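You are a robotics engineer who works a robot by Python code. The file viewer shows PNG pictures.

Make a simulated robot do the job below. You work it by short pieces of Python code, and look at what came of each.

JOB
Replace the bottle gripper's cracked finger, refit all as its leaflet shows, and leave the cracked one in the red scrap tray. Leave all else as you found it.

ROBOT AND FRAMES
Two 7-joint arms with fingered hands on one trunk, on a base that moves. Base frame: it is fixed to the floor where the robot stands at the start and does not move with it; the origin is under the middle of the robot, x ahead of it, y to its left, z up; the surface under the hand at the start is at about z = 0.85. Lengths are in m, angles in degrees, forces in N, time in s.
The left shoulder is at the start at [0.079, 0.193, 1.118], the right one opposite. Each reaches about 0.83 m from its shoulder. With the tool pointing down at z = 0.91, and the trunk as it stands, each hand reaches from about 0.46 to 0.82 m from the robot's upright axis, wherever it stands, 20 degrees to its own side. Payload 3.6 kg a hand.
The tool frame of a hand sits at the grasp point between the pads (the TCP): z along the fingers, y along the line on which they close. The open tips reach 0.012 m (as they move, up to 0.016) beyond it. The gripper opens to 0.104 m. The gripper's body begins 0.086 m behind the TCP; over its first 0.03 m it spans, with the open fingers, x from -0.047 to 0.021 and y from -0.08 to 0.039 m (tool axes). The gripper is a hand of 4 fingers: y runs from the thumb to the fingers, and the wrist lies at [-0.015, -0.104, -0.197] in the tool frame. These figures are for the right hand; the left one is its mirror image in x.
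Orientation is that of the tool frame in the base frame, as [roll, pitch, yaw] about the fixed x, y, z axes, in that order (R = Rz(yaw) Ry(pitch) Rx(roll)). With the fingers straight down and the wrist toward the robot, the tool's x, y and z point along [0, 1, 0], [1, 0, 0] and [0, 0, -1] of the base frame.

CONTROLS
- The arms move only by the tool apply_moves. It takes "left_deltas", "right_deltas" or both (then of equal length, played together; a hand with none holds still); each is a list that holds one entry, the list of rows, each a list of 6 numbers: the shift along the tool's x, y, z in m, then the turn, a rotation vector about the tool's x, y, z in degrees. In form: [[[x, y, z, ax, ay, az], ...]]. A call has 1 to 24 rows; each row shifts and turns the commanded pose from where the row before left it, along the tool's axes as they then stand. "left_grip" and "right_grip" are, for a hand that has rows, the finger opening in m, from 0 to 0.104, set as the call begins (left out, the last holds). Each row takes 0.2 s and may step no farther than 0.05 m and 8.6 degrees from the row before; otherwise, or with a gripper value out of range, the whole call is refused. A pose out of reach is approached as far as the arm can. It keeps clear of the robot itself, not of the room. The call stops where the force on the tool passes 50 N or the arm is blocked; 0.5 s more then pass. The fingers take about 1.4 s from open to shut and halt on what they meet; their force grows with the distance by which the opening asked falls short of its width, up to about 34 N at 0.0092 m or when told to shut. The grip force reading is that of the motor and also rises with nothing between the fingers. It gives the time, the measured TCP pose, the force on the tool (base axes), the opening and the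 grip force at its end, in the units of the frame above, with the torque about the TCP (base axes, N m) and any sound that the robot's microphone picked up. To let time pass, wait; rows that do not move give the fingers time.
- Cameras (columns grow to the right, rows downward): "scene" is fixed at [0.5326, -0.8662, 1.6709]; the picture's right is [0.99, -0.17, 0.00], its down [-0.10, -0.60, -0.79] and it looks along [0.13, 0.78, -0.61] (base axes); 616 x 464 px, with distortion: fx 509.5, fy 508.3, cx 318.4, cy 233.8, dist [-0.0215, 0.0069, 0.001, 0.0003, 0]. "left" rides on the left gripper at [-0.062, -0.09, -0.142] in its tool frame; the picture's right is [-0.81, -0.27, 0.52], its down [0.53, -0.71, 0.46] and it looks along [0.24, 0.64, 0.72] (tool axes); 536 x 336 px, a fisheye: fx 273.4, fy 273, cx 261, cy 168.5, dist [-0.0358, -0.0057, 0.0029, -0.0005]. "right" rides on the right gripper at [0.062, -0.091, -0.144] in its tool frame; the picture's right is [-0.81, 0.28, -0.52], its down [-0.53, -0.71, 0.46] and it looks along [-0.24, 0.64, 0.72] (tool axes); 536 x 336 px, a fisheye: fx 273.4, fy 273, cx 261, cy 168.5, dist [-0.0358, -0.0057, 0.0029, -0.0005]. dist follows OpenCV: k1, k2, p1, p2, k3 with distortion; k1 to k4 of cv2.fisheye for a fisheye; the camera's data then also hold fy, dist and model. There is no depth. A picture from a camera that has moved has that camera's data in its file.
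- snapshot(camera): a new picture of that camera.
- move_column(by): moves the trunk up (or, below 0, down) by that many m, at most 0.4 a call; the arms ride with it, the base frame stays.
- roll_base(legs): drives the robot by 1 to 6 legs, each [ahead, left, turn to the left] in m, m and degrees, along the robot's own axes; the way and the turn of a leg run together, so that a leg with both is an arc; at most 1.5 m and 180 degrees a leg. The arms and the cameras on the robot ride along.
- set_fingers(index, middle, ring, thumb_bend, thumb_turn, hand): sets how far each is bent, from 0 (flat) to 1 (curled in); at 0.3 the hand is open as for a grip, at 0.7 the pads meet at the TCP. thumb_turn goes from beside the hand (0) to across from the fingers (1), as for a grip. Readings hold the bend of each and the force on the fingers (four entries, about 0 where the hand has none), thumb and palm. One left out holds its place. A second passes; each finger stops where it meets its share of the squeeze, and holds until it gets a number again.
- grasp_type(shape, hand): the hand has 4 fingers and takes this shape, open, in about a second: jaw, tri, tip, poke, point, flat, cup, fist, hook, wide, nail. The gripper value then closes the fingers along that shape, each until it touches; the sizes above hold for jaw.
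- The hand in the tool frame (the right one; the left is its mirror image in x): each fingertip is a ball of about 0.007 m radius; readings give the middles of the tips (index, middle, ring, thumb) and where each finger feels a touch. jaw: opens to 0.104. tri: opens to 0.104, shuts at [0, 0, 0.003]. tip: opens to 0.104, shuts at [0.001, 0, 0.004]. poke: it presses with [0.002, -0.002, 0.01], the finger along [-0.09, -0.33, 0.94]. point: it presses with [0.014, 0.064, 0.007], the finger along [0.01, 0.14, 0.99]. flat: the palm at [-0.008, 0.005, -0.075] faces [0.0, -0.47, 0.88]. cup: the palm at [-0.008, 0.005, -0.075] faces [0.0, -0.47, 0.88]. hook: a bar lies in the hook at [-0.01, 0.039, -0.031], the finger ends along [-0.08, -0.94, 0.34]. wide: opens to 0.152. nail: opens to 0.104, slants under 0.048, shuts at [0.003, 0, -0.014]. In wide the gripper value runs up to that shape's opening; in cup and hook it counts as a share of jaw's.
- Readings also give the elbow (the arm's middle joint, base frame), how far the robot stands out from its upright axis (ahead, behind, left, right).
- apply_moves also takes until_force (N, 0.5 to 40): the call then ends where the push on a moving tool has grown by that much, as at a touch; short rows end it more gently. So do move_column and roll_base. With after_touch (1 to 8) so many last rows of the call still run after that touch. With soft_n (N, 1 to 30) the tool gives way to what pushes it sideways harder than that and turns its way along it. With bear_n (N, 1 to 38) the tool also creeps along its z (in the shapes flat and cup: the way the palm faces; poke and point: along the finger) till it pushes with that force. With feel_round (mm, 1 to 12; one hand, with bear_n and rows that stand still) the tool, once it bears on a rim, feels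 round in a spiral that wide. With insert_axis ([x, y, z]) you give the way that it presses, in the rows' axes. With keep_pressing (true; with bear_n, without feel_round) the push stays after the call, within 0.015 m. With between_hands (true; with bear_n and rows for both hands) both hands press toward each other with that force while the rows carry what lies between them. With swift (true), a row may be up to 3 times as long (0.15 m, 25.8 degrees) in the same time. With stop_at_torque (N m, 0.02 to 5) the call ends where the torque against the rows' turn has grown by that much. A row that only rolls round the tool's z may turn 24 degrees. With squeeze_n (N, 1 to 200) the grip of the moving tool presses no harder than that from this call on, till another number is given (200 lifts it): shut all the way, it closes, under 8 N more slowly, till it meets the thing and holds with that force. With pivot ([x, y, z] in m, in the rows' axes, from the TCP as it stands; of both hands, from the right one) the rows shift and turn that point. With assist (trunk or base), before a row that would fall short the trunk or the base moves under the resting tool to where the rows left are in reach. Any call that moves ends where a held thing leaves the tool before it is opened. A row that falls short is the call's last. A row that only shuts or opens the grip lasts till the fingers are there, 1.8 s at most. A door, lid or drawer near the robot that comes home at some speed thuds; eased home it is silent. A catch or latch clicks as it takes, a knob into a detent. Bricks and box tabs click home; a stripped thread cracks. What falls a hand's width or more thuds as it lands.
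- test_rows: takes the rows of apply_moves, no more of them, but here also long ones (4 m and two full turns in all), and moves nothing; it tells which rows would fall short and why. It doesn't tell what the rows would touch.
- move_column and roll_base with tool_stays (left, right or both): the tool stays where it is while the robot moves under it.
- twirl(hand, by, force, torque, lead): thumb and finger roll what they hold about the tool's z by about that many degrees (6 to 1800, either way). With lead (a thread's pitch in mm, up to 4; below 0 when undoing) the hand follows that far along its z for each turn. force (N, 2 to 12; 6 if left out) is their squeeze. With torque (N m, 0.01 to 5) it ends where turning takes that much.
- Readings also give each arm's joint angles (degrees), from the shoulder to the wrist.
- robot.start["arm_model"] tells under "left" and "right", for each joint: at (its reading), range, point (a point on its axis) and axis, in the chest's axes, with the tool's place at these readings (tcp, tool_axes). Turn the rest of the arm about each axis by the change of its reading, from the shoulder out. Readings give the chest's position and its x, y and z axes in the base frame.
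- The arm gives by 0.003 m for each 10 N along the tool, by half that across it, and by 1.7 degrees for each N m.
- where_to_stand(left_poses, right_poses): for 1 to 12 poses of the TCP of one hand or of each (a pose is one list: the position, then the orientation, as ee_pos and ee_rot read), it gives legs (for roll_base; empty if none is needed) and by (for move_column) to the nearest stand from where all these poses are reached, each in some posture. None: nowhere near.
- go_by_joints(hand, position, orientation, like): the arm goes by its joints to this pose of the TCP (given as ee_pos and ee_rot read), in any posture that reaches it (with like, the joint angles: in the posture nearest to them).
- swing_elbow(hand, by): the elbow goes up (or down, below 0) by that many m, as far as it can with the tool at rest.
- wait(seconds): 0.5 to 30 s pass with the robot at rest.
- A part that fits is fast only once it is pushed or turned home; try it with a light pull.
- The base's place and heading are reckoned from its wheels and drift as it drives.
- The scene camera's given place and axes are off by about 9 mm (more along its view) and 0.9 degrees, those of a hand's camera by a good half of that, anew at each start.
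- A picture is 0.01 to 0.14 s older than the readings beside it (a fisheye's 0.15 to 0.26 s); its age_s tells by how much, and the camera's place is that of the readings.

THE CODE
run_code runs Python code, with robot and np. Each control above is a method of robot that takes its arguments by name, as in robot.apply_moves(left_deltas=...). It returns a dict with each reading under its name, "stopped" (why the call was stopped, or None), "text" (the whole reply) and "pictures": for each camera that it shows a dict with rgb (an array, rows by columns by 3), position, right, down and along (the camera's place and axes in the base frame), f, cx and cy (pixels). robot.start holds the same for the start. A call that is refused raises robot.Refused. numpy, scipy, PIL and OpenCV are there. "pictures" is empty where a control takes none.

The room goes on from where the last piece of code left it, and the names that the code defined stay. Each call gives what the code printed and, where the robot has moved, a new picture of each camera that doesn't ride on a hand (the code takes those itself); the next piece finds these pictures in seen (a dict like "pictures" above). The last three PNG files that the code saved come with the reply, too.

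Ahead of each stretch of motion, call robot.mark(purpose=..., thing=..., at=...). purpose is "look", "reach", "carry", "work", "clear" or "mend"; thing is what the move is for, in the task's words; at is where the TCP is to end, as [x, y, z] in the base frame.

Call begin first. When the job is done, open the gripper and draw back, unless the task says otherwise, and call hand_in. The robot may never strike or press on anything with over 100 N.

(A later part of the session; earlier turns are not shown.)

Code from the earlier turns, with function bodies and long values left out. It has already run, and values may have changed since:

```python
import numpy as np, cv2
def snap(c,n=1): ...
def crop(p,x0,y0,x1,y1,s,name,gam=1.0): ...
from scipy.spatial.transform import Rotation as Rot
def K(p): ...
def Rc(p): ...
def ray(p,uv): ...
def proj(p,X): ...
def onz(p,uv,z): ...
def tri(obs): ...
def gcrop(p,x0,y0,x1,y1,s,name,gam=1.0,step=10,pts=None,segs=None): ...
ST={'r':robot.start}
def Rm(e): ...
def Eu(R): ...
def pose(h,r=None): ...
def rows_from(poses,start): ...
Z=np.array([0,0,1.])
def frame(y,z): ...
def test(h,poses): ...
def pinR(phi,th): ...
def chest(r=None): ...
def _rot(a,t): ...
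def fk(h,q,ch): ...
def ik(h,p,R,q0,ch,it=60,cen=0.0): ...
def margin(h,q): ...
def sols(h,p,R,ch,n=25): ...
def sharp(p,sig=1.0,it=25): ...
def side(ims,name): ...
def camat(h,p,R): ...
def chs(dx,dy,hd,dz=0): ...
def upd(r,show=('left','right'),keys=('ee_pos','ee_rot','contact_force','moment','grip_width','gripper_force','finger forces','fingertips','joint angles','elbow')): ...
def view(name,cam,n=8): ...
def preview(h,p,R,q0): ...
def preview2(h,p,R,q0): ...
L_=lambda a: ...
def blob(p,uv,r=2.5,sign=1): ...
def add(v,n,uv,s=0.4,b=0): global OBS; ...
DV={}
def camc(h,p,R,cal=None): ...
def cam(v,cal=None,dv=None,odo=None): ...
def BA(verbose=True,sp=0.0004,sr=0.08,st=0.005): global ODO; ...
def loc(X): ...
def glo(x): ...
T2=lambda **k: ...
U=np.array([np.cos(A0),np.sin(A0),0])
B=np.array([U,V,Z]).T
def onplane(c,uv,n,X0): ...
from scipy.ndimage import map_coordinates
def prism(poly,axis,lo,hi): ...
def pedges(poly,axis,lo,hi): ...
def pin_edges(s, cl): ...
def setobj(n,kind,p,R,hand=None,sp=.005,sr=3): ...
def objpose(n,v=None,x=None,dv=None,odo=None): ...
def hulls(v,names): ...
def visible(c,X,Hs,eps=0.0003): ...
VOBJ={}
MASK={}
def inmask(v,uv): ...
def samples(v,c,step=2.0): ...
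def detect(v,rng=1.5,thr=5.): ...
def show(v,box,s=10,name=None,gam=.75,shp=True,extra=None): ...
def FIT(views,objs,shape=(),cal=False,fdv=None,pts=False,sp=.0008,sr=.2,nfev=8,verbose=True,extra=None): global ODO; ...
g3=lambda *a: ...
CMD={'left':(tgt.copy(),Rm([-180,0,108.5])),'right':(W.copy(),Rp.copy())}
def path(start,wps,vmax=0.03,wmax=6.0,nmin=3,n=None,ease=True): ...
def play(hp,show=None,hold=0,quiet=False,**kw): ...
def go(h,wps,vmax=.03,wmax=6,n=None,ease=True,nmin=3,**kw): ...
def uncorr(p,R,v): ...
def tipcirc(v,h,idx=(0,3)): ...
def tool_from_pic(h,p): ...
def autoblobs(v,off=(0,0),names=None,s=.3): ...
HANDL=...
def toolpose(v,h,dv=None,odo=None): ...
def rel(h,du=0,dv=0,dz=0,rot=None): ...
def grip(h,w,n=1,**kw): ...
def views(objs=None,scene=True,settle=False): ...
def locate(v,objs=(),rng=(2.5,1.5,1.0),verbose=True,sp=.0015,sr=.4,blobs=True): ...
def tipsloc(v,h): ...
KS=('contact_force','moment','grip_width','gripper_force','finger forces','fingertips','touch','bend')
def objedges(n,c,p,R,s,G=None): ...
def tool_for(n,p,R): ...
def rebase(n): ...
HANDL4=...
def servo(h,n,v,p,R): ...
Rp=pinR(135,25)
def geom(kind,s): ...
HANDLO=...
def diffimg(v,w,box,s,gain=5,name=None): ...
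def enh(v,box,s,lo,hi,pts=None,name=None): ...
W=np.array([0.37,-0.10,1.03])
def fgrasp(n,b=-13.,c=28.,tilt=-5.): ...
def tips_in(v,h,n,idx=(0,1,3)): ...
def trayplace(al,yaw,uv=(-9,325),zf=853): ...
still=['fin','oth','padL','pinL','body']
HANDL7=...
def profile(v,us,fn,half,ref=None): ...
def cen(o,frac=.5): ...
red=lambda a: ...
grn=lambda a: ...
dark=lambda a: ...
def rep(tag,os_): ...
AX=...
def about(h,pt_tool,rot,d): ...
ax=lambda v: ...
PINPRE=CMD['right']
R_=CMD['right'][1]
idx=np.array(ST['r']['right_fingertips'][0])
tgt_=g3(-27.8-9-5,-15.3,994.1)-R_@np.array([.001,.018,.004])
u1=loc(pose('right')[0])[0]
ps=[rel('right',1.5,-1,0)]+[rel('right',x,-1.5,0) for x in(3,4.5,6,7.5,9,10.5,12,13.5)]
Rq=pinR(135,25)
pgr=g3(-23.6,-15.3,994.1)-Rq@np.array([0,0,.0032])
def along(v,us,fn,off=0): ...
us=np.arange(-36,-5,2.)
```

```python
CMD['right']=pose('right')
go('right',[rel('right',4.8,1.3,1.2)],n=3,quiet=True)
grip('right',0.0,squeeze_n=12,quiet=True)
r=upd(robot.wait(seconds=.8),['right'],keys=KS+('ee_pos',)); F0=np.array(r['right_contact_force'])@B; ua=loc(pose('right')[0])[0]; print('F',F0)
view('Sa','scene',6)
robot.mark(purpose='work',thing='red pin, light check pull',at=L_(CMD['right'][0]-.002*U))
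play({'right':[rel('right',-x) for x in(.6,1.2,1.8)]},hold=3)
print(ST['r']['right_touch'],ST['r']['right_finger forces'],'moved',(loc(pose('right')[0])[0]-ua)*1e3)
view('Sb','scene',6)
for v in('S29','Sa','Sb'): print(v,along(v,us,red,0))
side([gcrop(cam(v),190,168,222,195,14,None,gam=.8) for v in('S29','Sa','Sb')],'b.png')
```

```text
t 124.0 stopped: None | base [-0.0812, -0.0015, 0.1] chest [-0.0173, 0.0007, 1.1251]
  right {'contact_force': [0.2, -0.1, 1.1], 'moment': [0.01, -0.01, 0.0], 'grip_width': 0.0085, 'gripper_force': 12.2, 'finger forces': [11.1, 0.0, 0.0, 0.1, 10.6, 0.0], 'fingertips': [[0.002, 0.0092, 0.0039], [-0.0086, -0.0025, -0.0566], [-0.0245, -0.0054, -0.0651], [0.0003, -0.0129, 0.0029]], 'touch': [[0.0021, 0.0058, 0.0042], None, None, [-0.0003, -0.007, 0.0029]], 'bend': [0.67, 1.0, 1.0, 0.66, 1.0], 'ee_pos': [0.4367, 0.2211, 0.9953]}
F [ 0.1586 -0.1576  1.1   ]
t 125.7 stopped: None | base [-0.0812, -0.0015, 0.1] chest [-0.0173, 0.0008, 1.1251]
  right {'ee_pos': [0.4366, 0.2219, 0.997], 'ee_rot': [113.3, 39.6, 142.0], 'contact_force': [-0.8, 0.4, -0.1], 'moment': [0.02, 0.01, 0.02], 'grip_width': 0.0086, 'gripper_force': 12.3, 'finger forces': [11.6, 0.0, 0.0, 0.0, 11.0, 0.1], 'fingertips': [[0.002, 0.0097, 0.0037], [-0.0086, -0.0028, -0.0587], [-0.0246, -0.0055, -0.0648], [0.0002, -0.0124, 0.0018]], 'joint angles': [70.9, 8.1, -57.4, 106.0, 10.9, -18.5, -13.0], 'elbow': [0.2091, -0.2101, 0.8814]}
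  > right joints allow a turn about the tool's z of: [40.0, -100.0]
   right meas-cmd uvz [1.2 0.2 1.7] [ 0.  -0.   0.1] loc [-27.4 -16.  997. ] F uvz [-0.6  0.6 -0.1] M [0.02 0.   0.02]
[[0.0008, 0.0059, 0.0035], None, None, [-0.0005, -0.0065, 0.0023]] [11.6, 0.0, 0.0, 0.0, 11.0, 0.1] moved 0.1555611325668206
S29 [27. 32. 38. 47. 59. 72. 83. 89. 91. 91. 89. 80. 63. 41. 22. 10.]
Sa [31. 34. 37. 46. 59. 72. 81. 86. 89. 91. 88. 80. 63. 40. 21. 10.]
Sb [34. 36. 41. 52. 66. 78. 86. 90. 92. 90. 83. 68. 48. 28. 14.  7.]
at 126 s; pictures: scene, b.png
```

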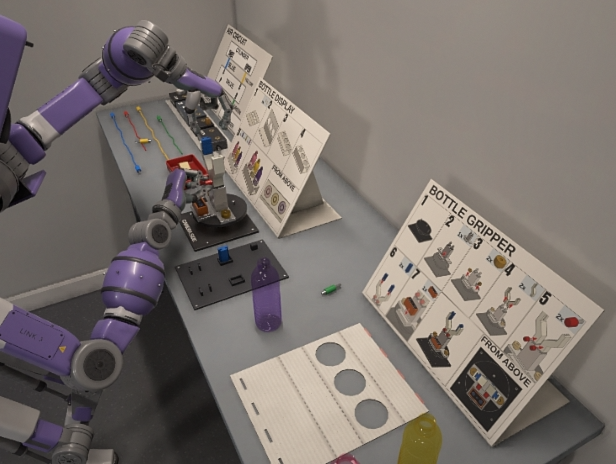

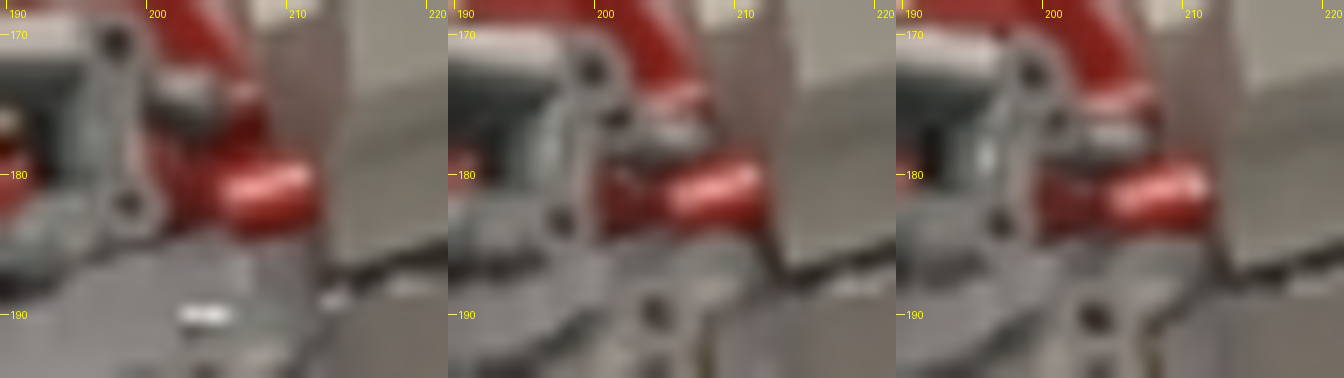

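```python
def pinpos(v):
    uu=np.arange(-20,-4,.1); y=along(v,uu,lambda a:red(a)*10,0)/10; return float(np.interp(-50,-y[uu>-16],uu[uu>-16]))
print({v:round(pinpos(v),2) for v in('S9','S27','S28','S29','Sa','Sb')})
NEUT=rel('right',1.6)
robot.mark(purpose='work',thing='red pin pressed home',at=L_(NEUT[0]))
play({'right':[rel('right',x) for x in(1,2,3.2,4.4,5.6,6.8,8,9,10)]},squeeze_n=22,hold=2)
print(ST['r']['right_touch'],ST['r']['right_finger forces'])
view('Sc','scene',6); print(pinpos('Sc'))
```

```text
{'S9': -11.24, 'S27': -12.75, 'S28': -9.99, 'S29': -10.8, 'Sa': -10.85, 'Sb': -12.21}
t 128.4 stopped: None | base [-0.0812, -0.0015, 0.1] chest [-0.0193, -0.0001, 1.124]
  right {'ee_pos': [0.4394, 0.2241, 0.9974], 'ee_rot': [113.1, 39.5, 142.1], 'contact_force': [-12.3, -6.8, 0.1], 'moment': [0.0, 0.01, -0.01], 'grip_width': 0.0066, 'gripper_force': 22.1, 'finger forces': [22.1, 0.0, 0.0, 0.0, 24.2, 0.0], 'fingertips': [[0.0009, 0.0093, 0.0047], [-0.0086, -0.0028, -0.0587], [-0.0246, -0.0055, -0.0648], [0.0022, -0.0124, 0.0028]], 'joint angles': [72.0, 7.9, -57.7, 104.6, 11.7, -17.5, -12.8], 'elbow': [0.2108, -0.2107, 0.8844]}
  > right joints allow a turn about the tool's z of: [40.0, -100.0]
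   right meas-cmd uvz [-5.5  1.4  2.1] [ 0.17 -0.07  0.33] loc [-24.1 -14.8 997.4] F uvz [-13.8  -2.6   0.1] M [ 0.    0.01 -0.01]
[[0.0009, 0.0057, 0.0044], None, None, [0.0018, -0.0084, 0.0032]] [22.1, 0.0, 0.0, 0.0, 24.2, 0.0]
-10.290909217014823
at 129 s; pictures: scene
```

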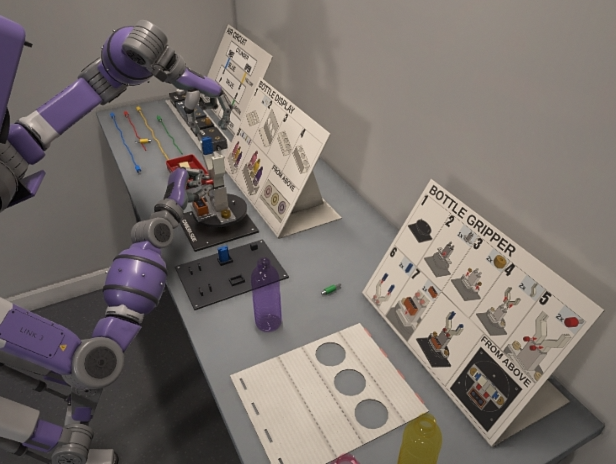

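```python
def fu(h): return (np.array(ST['r'][h+'_contact_force'])@B).round(1)
robot.mark(purpose='work',thing='red pin, light check pull',at=L_(CMD['right'][0]-.008*U))
play({'right':[rel('right',-x) for x in(2,4,6)]},hold=4,quiet=True,squeeze_n=14); view('Sd','scene',6); print(6,fu('right'),round(pinpos('Sd'),2))
tot=6
for i in range(5):
    play({'right':[rel('right',-.7)]},hold=4,quiet=True); tot+=.7; view('Sd','scene',6); f=fu('right'); pp=pinpos('Sd'); print(round(tot,1),f,round(pp,2))
    if f[0]>1.3 or pp<-11.6: break
```

```text
6 [-3.4 -2.6  0.6] -10.15
6.7 [-5.3  5.6 -6.4] -9.76
7.4 [-4.3  4.4 -5.4] -9.71
8.1 [-4.2  4.3 -4.4] -9.74
8.8 [-4.7  4.  -4.8] -9.55
9.5 [-3.   3.5 -2.7] -9.68
at 137 s; pictures: scene
```

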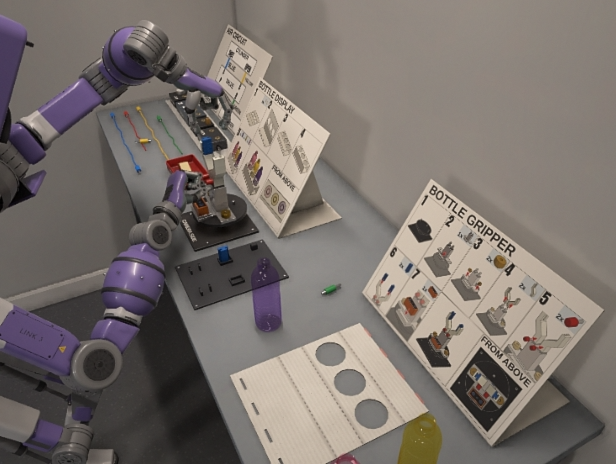

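```python
upd(ST['r'],['right'],keys=KS+('ee_pos','ee_rot','joint angles'))
print(loc(pose('right')[0])*1e3,loc(CMD['right'][0])*1e3)
views(still+['pinR'])
side([gcrop(sharp(cam('L30'),.9,10),305,255,355,300,12,None,gam=.8),gcrop(sharp(cam('R30'),.9,10),215,160,305,250,6,None,gam=.6),gcrop(cam('S30'),190,168,222,195,14,None,gam=.8)],'a.png')
```

```text
t 136.8 stopped: None | base [-0.0812, -0.0015, 0.1] chest [-0.0171, 0.0006, 1.125]
  right {'contact_force': [-3.9, 2.4, -2.7], 'moment': [0.02, 0.01, 0.01], 'grip_width': 0.0011, 'gripper_force': 13.6, 'finger forces': [0.0, 0.0, 0.0, 0.0, 0.0, 0.1], 'fingertips': [[0.0028, -0.0043, 0.0006], [-0.0096, -0.0028, -0.0574], [-0.0259, -0.0046, -0.0655], [-0.0048, -0.0075, 0.0025]], 'touch': None, 'bend': [0.73, 1.0, 1.0, 0.69, 1.0], 'ee_pos': [0.4361, 0.2231, 0.9886], 'ee_rot': [114.0, 39.4, 142.5], 'joint angles': [70.5, 8.0, -57.7, 105.5, 10.8, -18.2, -13.1]}
  > right joints allow a turn about the tool's z of: [40.0, -100.0]
[-27.5246 -14.6695 988.6   ] [-28.0951 -16.1338 995.3   ]
views 30
at 137 s; pictures: a.png
```

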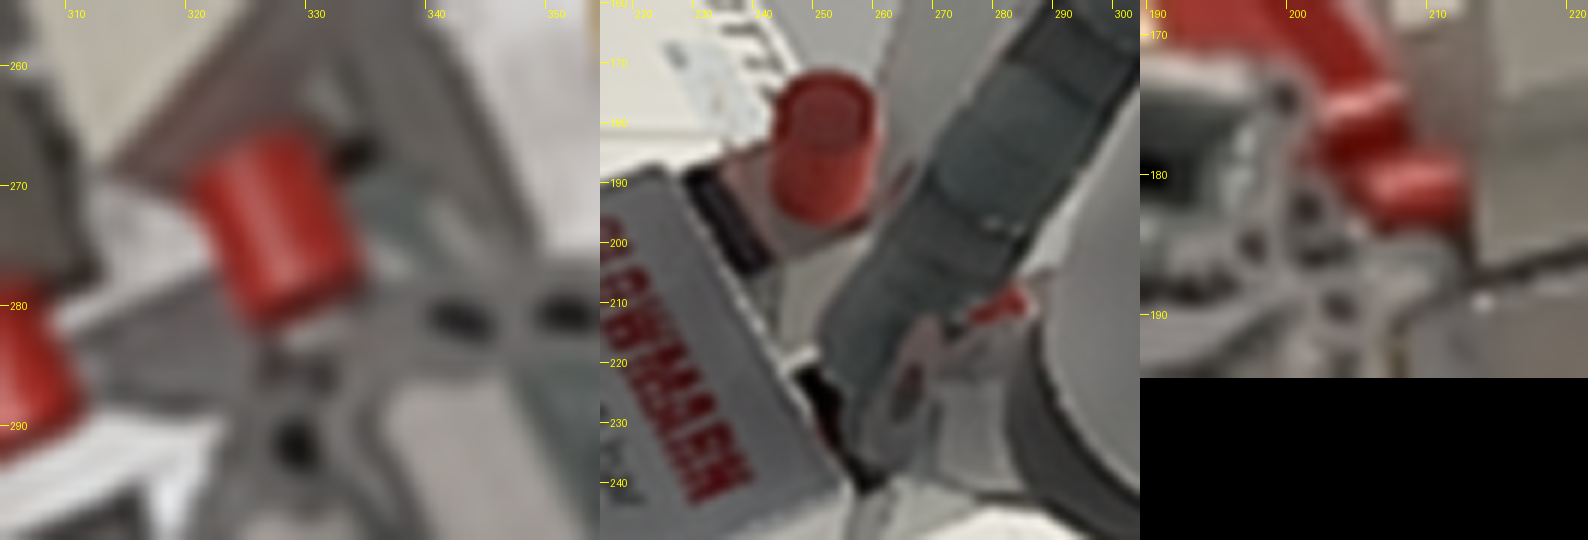

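```python
robot.mark(purpose='mend',thing='right hand off the red pin',at=L_(rel('right',-30,3,-12)[0]))
play({'right':[rel('right',-.5,1.5,-4),rel('right',-1.5,3,-8),rel('right',-3,4,-12),rel('right',-8,4,-13),rel('right',-18,3,-13),rel('right',-27,2,-12),rel('right',-30,2,-12)]},hold=2)
views(still+['pinR'])
print(pinpos('S31'))
MASK['L31']=[HANDL7,[(315,295),(345,285),(400,280),(420,336),(310,336)]]
VOBJ['L31']=still; locate('L31',['fin']); VOBJ['L31']=still+['pinR']
side([show('L10',(305,255,355,305),11),show('L31',(305,255,355,305),11),gcrop(cam('S31'),190,168,222,195,14,None,gam=.8)],'a.png')
gcrop(sharp(cam('R31'),.9,10),190,170,310,290,8,'b.png',gam=.6)
```

```text
t 138.2 stopped: stopped in row 5 (right hand): the held thing left the tool; the commanded pose is now the measured one | base [-0.0812, -0.0015, 0.1] chest [-0.017, 0.0002, 1.125]
  right {'ee_pos': [0.4304, 0.2234, 0.9837], 'ee_rot': [113.2, 39.5, 142.0], 'contact_force': [0.0, 0.3, 0.8], 'moment': [0.0, 0.03, -0.01], 'grip_width': 0.0, 'gripper_force': 9.5, 'finger forces': [0.0, 0.0, 0.1, 0.0, 0.0, 0.0], 'fingertips': [[0.0029, -0.001, 0.0023], [-0.0096, -0.0028, -0.0574], [-0.0259, -0.0046, -0.0655], [-0.0045, -0.0074, 0.0015]], 'joint angles': [68.7, 7.8, -57.7, 105.8, 9.5, -17.3, -13.6], 'elbow': [0.1997, -0.2108, 0.8761]}
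  > right joints allow a turn about the tool's z of: [40.0, -100.0]
  > stopped in row 5 (right hand): the held thing left the tool; the commanded pose is now the measured one
   right meas-cmd uvz [25.3  1.5  0.4] [ 0.13 -0.01  0.16] loc [-32.8 -12.6 983.7] F uvz [0.1 0.3 0.8] M [ 0.01  0.03 -0.01]
views 31
-11.054545391492393
rms 0.64 252
 dv L31 [-1.2 -0.9  0.6] [0.28 0.01 0.04]
  fin [  1.4 -15.2 996.9] [2.4 0.  0. ] sd [0.3 0.5 1.1] [0.2 0.3 0.5]
at 139 s; pictures: scene, a.png, b.png
```

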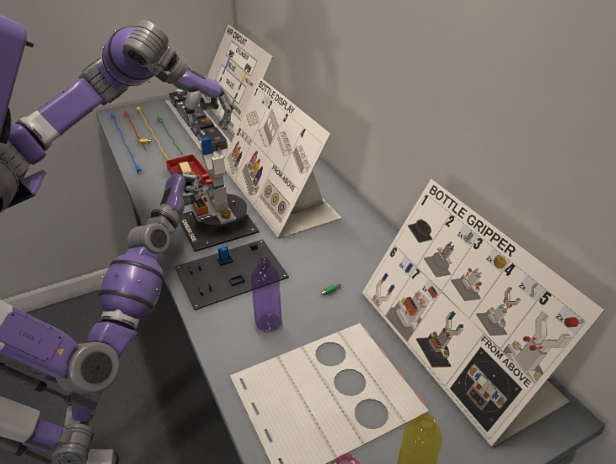

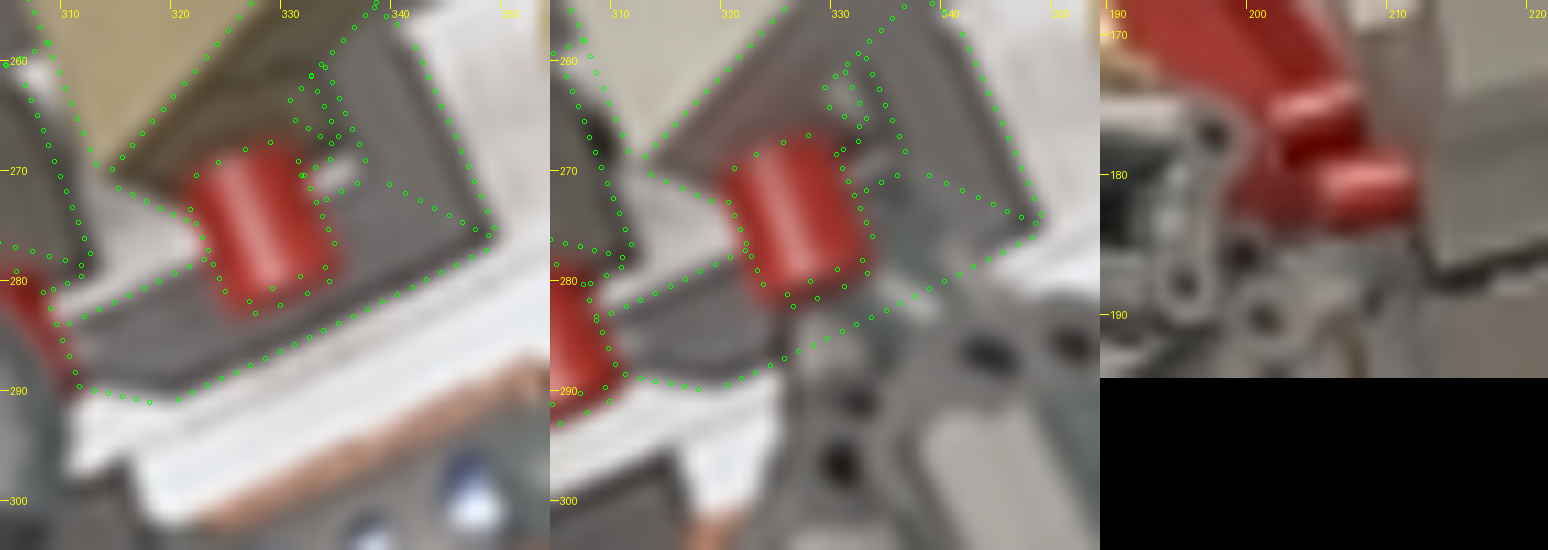

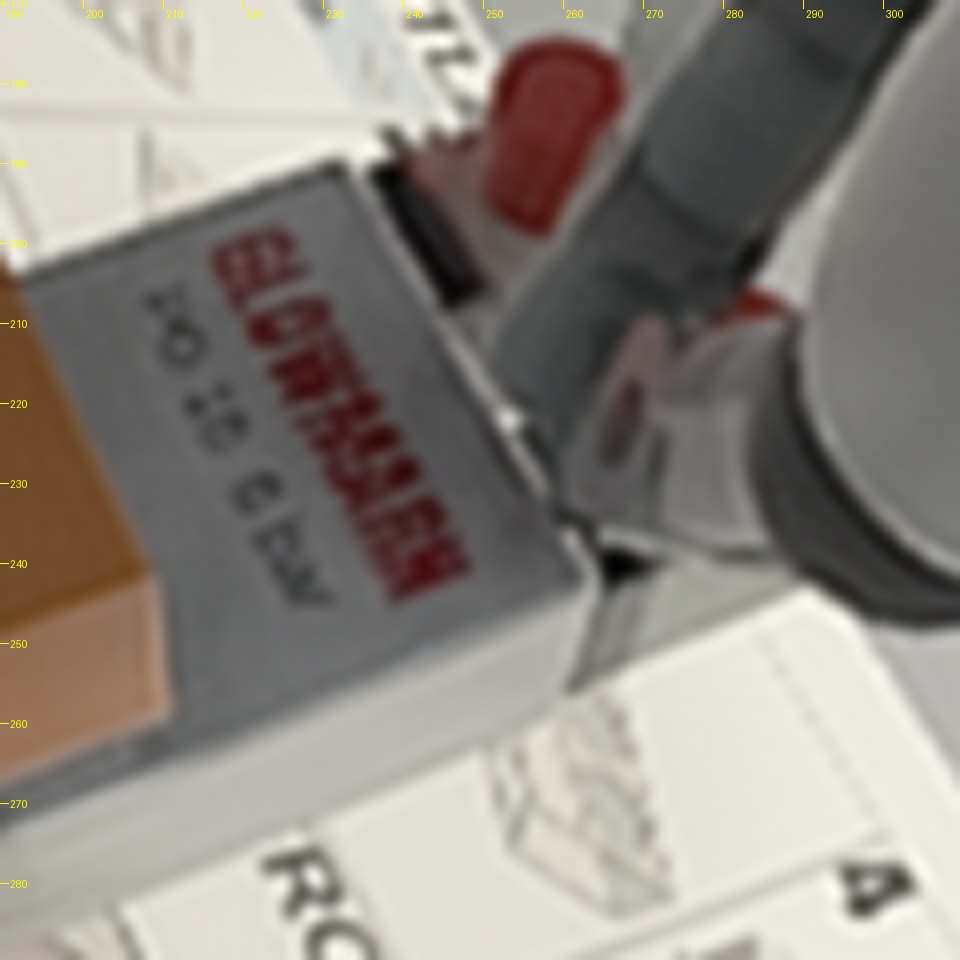

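```python
p0,R0_=CMD['right']
robot.mark(purpose='clear',thing='red pin',at=L_(W))
ps=path(CMD['right'],[(p0+B@[-.022,0,-.002],R0_),(p0+B@[-.07,-.04,.01],Rp),(W,Rp)],vmax=.026)
play({'right':ps})
robot.mark(purpose='reach',thing='blue pad',at=L_(g3(-45,-155,925)))
upd(robot.grasp_type(shape='tip',hand='left'),['left'],keys=('fingertips',))
views(still+['pinR','padK'],settle=True)
print(pinpos('S32'))
MASK['L32']=[HANDLO]; VOBJ['L32']=still+['padK']; locate('L32',['fin']); VOBJ['L32']=still+['pinR','padK']
side([show('L10',(300,210,355,295),9),show('L32',(300,210,355,295),9),gcrop(cam('S32'),190,150,232,195,14,None,gam=.8)],'a.png')
gcrop(sharp(cam('R32'),.9,10),135,105,215,165,12,'b.png',gam=.7)
```

```text
t 143.3 stopped: None | base [-0.0812, -0.0015, 0.1] chest [-0.0171, -0.0004, 1.1257]
  right {'ee_pos': [0.3704, -0.0983, 1.0284], 'ee_rot': [113.0, 40.1, 141.7], 'contact_force': [-0.1, 0.0, -0.2], 'moment': [-0.04, -0.02, 0.0], 'grip_width': 0.0, 'gripper_force': 14.3, 'finger forces': [0.0, 0.1, 0.1, 0.0, 0.0, 0.0], 'fingertips': [[0.0034, -0.0032, 0.0023], [-0.0093, -0.0033, -0.0485], [-0.0255, -0.0069, -0.0563], [-0.0076, -0.0001, 0.0007]], 'joint angles': [47.5, 77.2, -30.8, 135.2, 30.5, 15.8, 0.3], 'elbow': [0.0442, -0.4931, 1.0387]}
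  > right joints allow a turn about the tool's z of: [40.0, -140.0]
   right meas-cmd uvz [ 0.9  1.5 -1.6] [-0.24 -0.08 -0.01] loc [-190.6 -299.3 1028.4] F uvz [-0.1  0.  -0.2] M [-0.04 -0.01  0.  ]
t 144.2 stopped: None | base [-0.0812, -0.0015, 0.1] chest [-0.0171, -0.0004, 1.1257]
  left {'fingertips': [[-0.0013, 0.0589, 0.0022], [0.0091, -0.0037, -0.0445], [0.0254, -0.0072, -0.0561], [-0.0006, -0.0587, 0.0025]]}
views 32
-11.518181849708055
rms 0.78 204
 dv L32 [-1.5 -0.3  0. ] [ 0.32 -0.13 -0.03]
  fin [  0.9 -15.  996.4] [ 1.7 -0.2 -1.4] sd [0.3 0.5 1. ] [0.2 0.3 0.4]
at 146 s; pictures: scene, a.png, b.png
```

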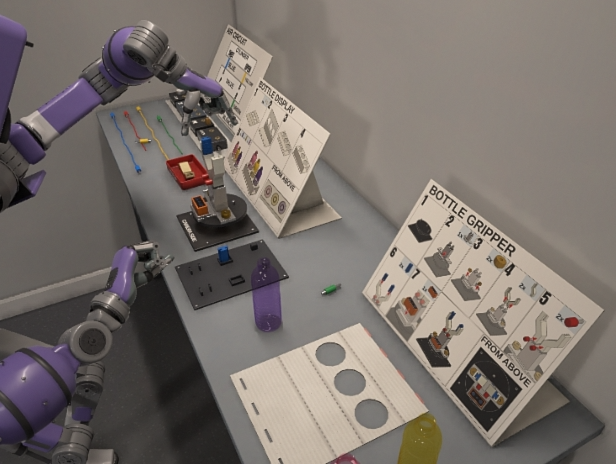

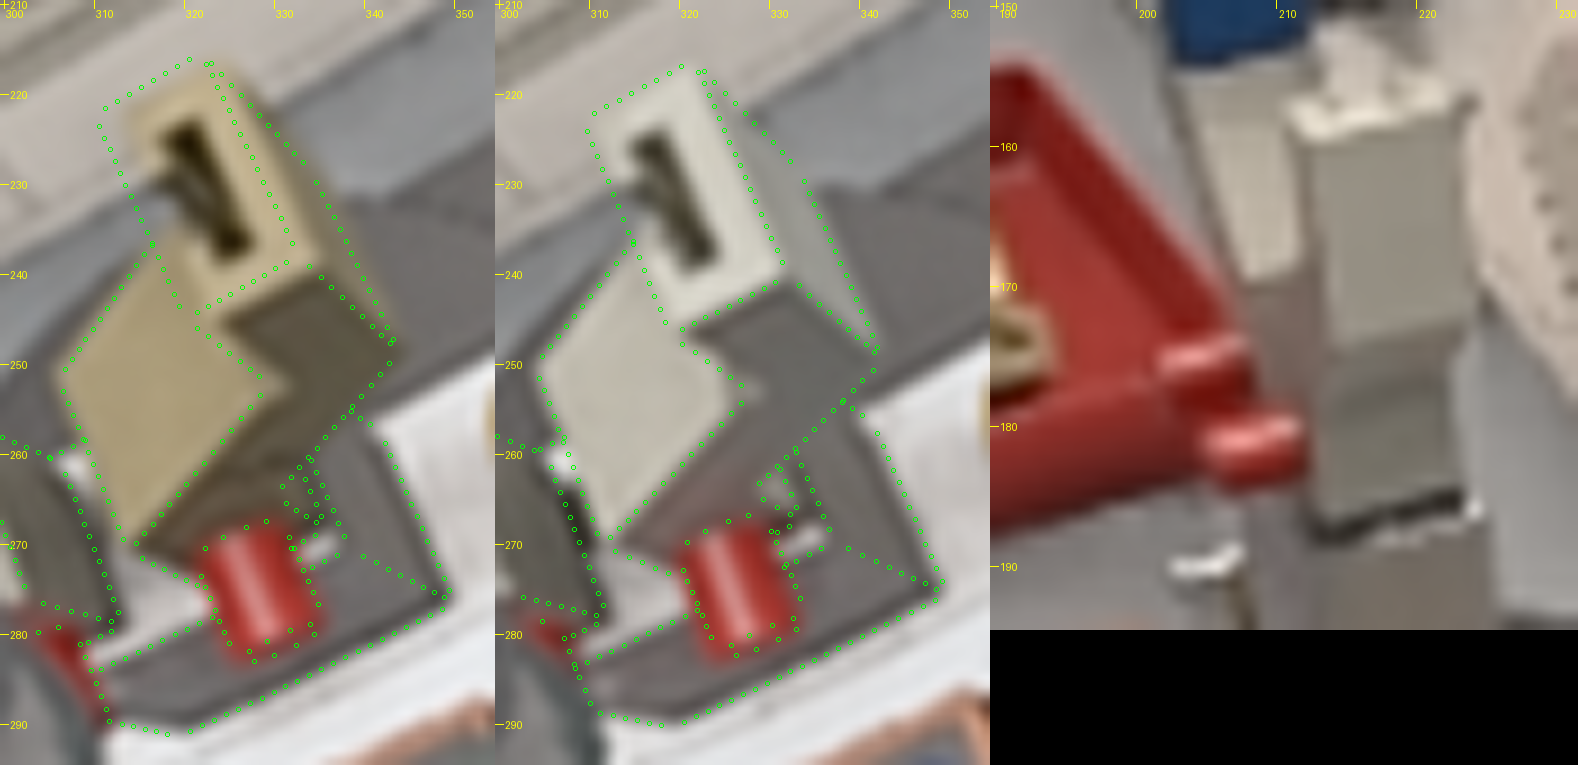

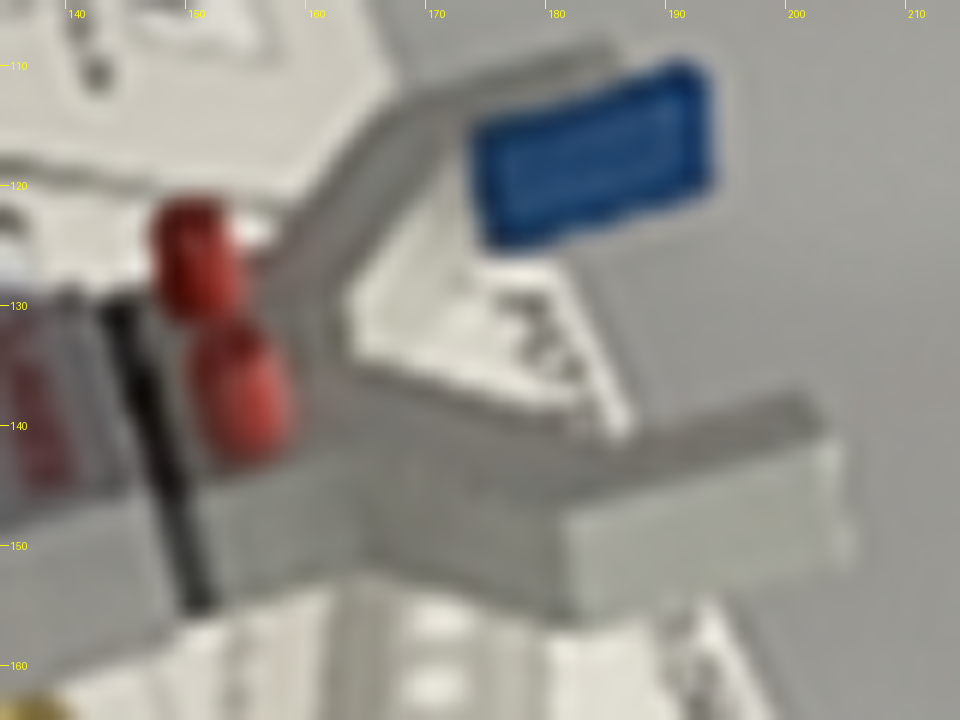

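```python
CMD['left']=(CMD['left'][0]+B@[-.001,.001,-.0005],CMD['left'][1])
p,R=objpose('padK'); print(loc(p)*1e3,np.degrees(Rot.from_matrix(B.T@R).as_rotvec()))
Rk=frame(U,-Z); tp=g3(-45.2+1,-158.4+3,895-1+24)
p0,R0_=CMD['left']
ps=path(CMD['left'],[(g3(-20,-100,1135),Rk),(tp+B@[.004,.008,.12],Rk),(tp+.04*Z,Rk),(tp,Rk)],vmax=.028)
print(len(ps),robot.test_rows(left_deltas=[rows_from(ps,CMD['left'])])['text'])
robot.mark(purpose='reach',thing='blue pad',at=L_(tp))
play({'left':ps,'right':[CMD['right']]},left_grip=0.040,right_grip=0.05,hold=2,show=['left'])
views(['pock','padK'],scene=False)
MASK['L33']=[HANDL]; MASK['R33']=[]; VOBJ['R33']=['pock','padK','oth','fin','padL']
print(autoblobs('L33'),autoblobs('R33'))
for g in(2.5,1.5,1.0):
    for v in('L33','R33'): detect(v,g,thr=4)
    FIT(['R33','L33'],['padK'],verbose=g==1.0,sp=.0012,sr=.3)
print(tips_in('L33','left','padK',(0,3)))
side([show('L33',(245,175,345,285),7,gam=.6,extra=tipcirc('L33','left')),show('R33',(95,185,165,240),10,gam=.6,extra=tipcirc('R33','left'))],'a.png')
```

```text
[ -44.4322 -157.8969  895.3225] [ 0.0032 -0.7203 -0.4744]
15 every row is in reach
left fingertips at the last pose, as now bent (base frame): [[0.52, 0.101, 0.916], [0.458, 0.09, 0.965], [0.45, 0.105, 0.975], [0.409, 0.063, 0.918]]
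t 151.2 stopped: None | base [-0.0812, -0.0015, 0.1] chest [-0.0174, 0.0002, 1.1206]
  left {'ee_pos': [0.4651, 0.084, 0.9172], 'ee_rot': [-179.7, 0.0, 108.6], 'contact_force': [-0.2, -0.3, -0.4], 'moment': [-0.02, -0.01, 0.01], 'grip_width': 0.0404, 'gripper_force': 0.2, 'finger forces': [0.1, 0.0, 0.0, 0.1, 0.1, 0.0], 'fingertips': [[-0.0001, 0.0273, 0.0039], [0.0091, -0.004, -0.0472], [0.0254, -0.0072, -0.0561], [-0.0004, -0.0281, 0.0029]], 'joint angles': [124.1, 33.5, -91.6, 112.0, 55.0, -93.4, 96.2], 'elbow': [0.2779, 0.3394, 1.1186]}
  > left joints allow a turn about the tool's z of: [230.0, -120.0]
  > right joints allow a turn about the tool's z of: [40.0, -140.0]
   left meas-cmd uvz [ 0.7 -0.5 -0.8] [-0.    0.3   0.35] loc [ -43.5 -155.9  917.2] F uvz [-0.3 -0.2 -0.4] M [-0.02 -0.    0.01]
   right meas-cmd uvz [ 1.   1.9 -1.4] [-0.24 -0.08 -0.01] loc [-190.4 -298.9 1028.6] F uvz [ 0.2 -0.3  0.6] M [ 0.01  0.01 -0.01]
views 33
[('bLF', [0.5, -1.0]), ('bRF', [0.0, -1.1])] [('bRF', [0.4, 0.5]), ('kLF', [0.3, 0.5]), ('kRF', [0.7, 0.0]), ('ring2', [0.2, 0.3])]
rms 0.56 339
 dv R33 [-0.7 -0.5 -0.1] [0.11 0.1  0.13]
 dv L33 [-1.6 -1.   0.5] [ 0.27  0.14 -0.03]
  padK [ -45.5 -158.7  896. ] [ 0.3 -1.4  0.2] sd [0.3 0.4 0.4] [0.6 0.6 0.6]
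[[ 28.1   1.9  17. ]
 [-27.3   1.5  19.8]]
at 151 s; pictures: scene, a.png
```

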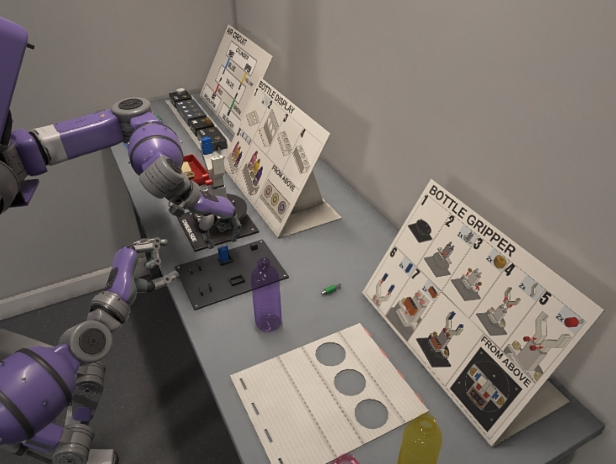

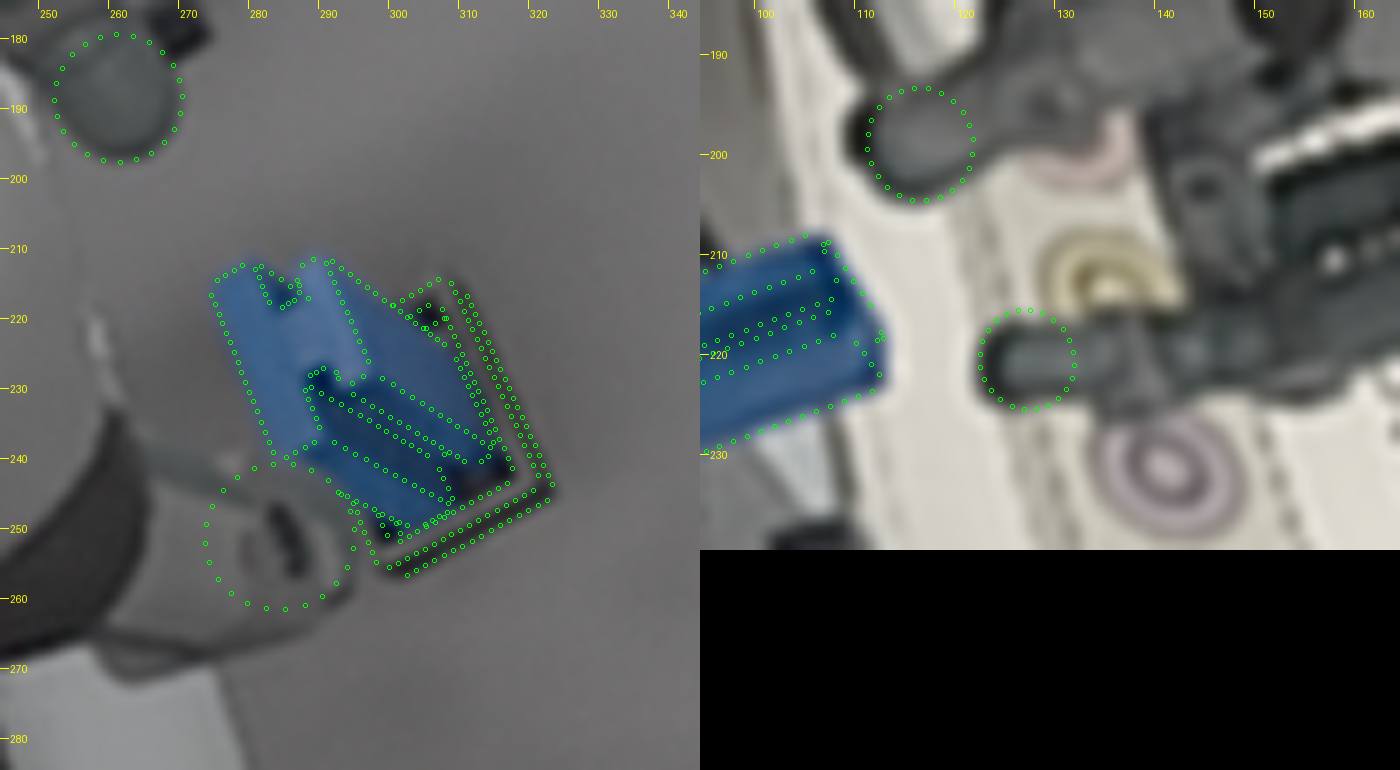

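```python
t=rel('left',.3,1.6,-22.7)
robot.mark(purpose='reach',thing='blue pad',at=L_(t[0]))
go('left',[rel('left',.3,1.5,-11),t],vmax=.008,quiet=True)
grip('left',0.0,n=1,squeeze_n=9,quiet=True)
upd(robot.wait(seconds=.5),['left'],keys=KS+('ee_pos',))
views(['pock','padK'],scene=False)
MASK['L34']=[HANDL4]; MASK['R34']=[[(93,198),(115,185),(140,200),(140,230),(114,226),(113,214),(107,209),(96,211)]]; VOBJ['R34']=['pock','padK','oth','fin','padL']; DV['R34']=DV['R33'].copy()
print(autoblobs('L34'),autoblobs('R34')); rebase('padK')
for g in(2.5,1.5,1.0):
    for v in('L34','R34'): detect(v,g,thr=4)
    FIT(['R34','L34'],['padK'],verbose=g==1.0,sp=.0012,sr=.3)
print(tips_in('L34','left','padK',(0,3)))
side([show('L34',(245,175,345,285),7,gam=.6,extra=tipcirc('L34','left')),show('R34',(70,185,140,245),10,gam=.6,extra=tipcirc('R34','left'))],'a.png')
```

```text
t 154.7 stopped: None | base [-0.0812, -0.0015, 0.1] chest [-0.0169, 0.0006, 1.1239]
  left {'contact_force': [0.3, -0.5, 0.6], 'moment': [-0.03, -0.03, -0.01], 'grip_width': 0.0178, 'gripper_force': 8.9, 'finger forces': [9.3, 0.1, 0.0, 0.0, 8.6, 0.0], 'fingertips': [[-0.0008, 0.0154, 0.0039], [0.0087, -0.0033, -0.0553], [0.0251, -0.0059, -0.0641], [0.0, -0.0185, 0.0031]], 'touch': [[-0.001, 0.0109, 0.0034], None, None, [0.0003, -0.0131, 0.0031]], 'bend': [0.63, 0.99, 1.0, 0.62, 1.0], 'ee_pos': [0.464, 0.0844, 0.895]}
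views 34
[('bLF', [0.9, -0.6]), ('bRF', [0.8, -1.1]), ('kRF', [-1.5, -0.5])] [('bRF', [0.2, -0.1]), ('kLF', [-0.1, -0.1]), ('kRF', [0.1, -0.3]), ('ring2', [-0.1, -0.1])]
rms 0.63 310
 dv R34 [-1.  -0.6  0. ] [0.06 0.06 0.11]
 dv L34 [-1.7 -0.3  0.8] [ 0.21  0.09 -0.12]
  padK [ -46.3 -158.9  896.6] [-1.1 -0.7 -1.2] sd [0.3 0.4 0.5] [0.5 0.6 0.7]
[[ 15.3   3.1  -4.9]
 [-18.5   3.   -3.4]]
at 155 s; pictures: scene, a.png
```

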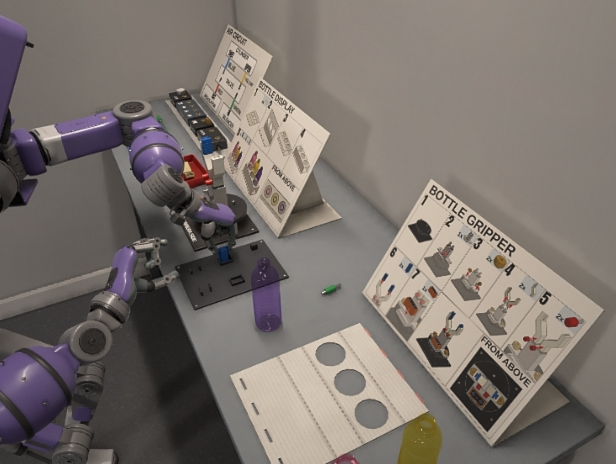

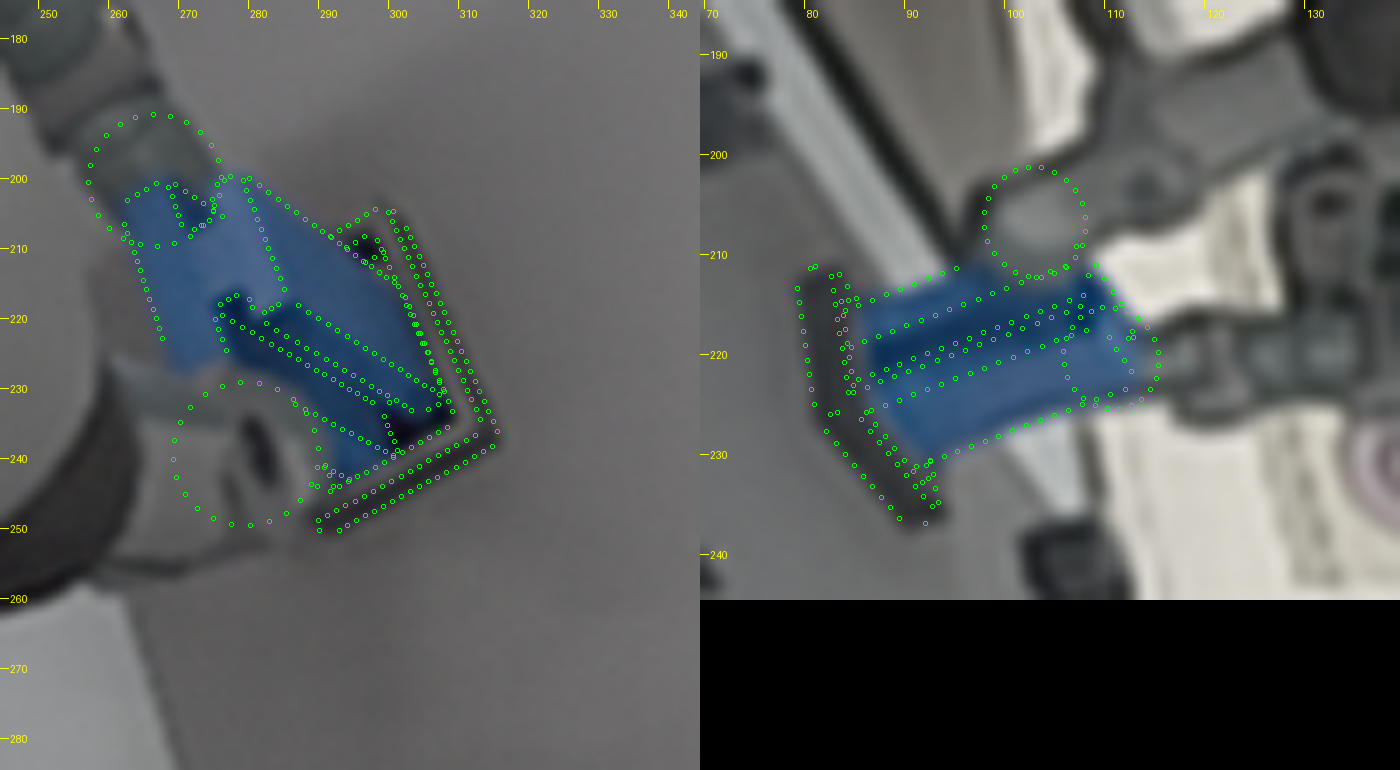

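```python
p,R=objpose('padK'); tp,tR=toolpose('L34','left'); setobj('padH','pad',tR.T@(p-tp),tR.T@R,'left',sp=.002,sr=3)
fp,fR=objpose('fin'); fR=B@Rot.from_euler('xz',[1.7,-.5],degrees=True).as_matrix()
tp,tR=tool_for('padH',fp+fR@np.array([0,-21.0,125.2])*1e-3,fR); tp=tp+B@[.001,0,0]
print(loc(tp)*1e3,Eu(tR))
p0,R0_=CMD['left']
ps=path(CMD['left'],[(p0+.035*Z,R0_),(g3(-38,-135,1060),tR),(tp+B@[-.008,-.045,.018],tR),(tp+B@[0,-.006,.010],tR),(tp,tR)],vmax=.022)
print(len(ps),[(loc(p)*1e3).round(0).tolist() for p,R in ps[-9:]],robot.test_rows(left_deltas=[rows_from(ps,CMD['left'])])['text'])
robot.mark(purpose='carry',thing='blue pad to the new finger',at=L_(tp))
play({'left':ps},hold=3); print(ST['r']['left_touch'])
views(still+['pinR','padH'])
side([gcrop(sharp(cam('L35'),.9,10),255,190,335,270,9,None,gam=.7),gcrop(sharp(cam('R35'),.9,10),180,115,240,165,12,None,gam=.7)],'a.png')
```

```text
[   1.72    -36.2248 1120.332 ] [-178.9665   -2.9538  109.2168]
20 [[-31.0, -124.0, 1092.0], [-24.0, -114.0, 1110.0], [-17.0, -103.0, 1126.0], [-10.0, -90.0, 1136.0], [-5.0, -76.0, 1138.0], [-0.0, -57.0, 1135.0], [2.0, -43.0, 1131.0], [2.0, -38.0, 1124.0], [2.0, -36.0, 1120.0]] every row is in reach
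left fingertips at the last pose, as now bent (base frame): [[0.485, 0.215, 1.116], [0.468, 0.216, 1.177], [0.46, 0.23, 1.186], [0.453, 0.205, 1.118]]
t 159.5 stopped: None | base [-0.0812, -0.0015, 0.1] chest [-0.0177, -0.0, 1.1254]
  left {'ee_pos': [0.4697, 0.213, 1.1215], 'ee_rot': [-178.4, -2.9, 109.7], 'contact_force': [0.2, -0.7, 0.4], 'moment': [-0.03, 0.03, 0.03], 'grip_width': 0.0167, 'gripper_force': 9.0, 'finger forces': [8.6, 0.0, 0.0, 0.0, 8.6, 0.0], 'fingertips': [[-0.0008, 0.0154, 0.0039], [0.0085, -0.0017, -0.0589], [0.0252, -0.0046, -0.0669], [-0.0014, -0.0187, 0.0038]], 'joint angles': [145.6, 46.4, -83.2, 100.6, 75.5, -102.0, 67.4], 'elbow': [0.2146, 0.3989, 1.2133]}
  > left joints allow a turn about the tool's z of: [130.0, -90.0]
   left meas-cmd uvz [-0.5  1.4  1.2] [-0.07  0.56  0.51] loc [   1.2  -34.8 1121.5] F uvz [-0.  -0.7  0.4] M [-0.02  0.04  0.03]
[[-0.001, 0.0104, 0.0046], None, None, [-0.0006, -0.0142, 0.0037]]
views 35
at 160 s; pictures: scene, a.png
```

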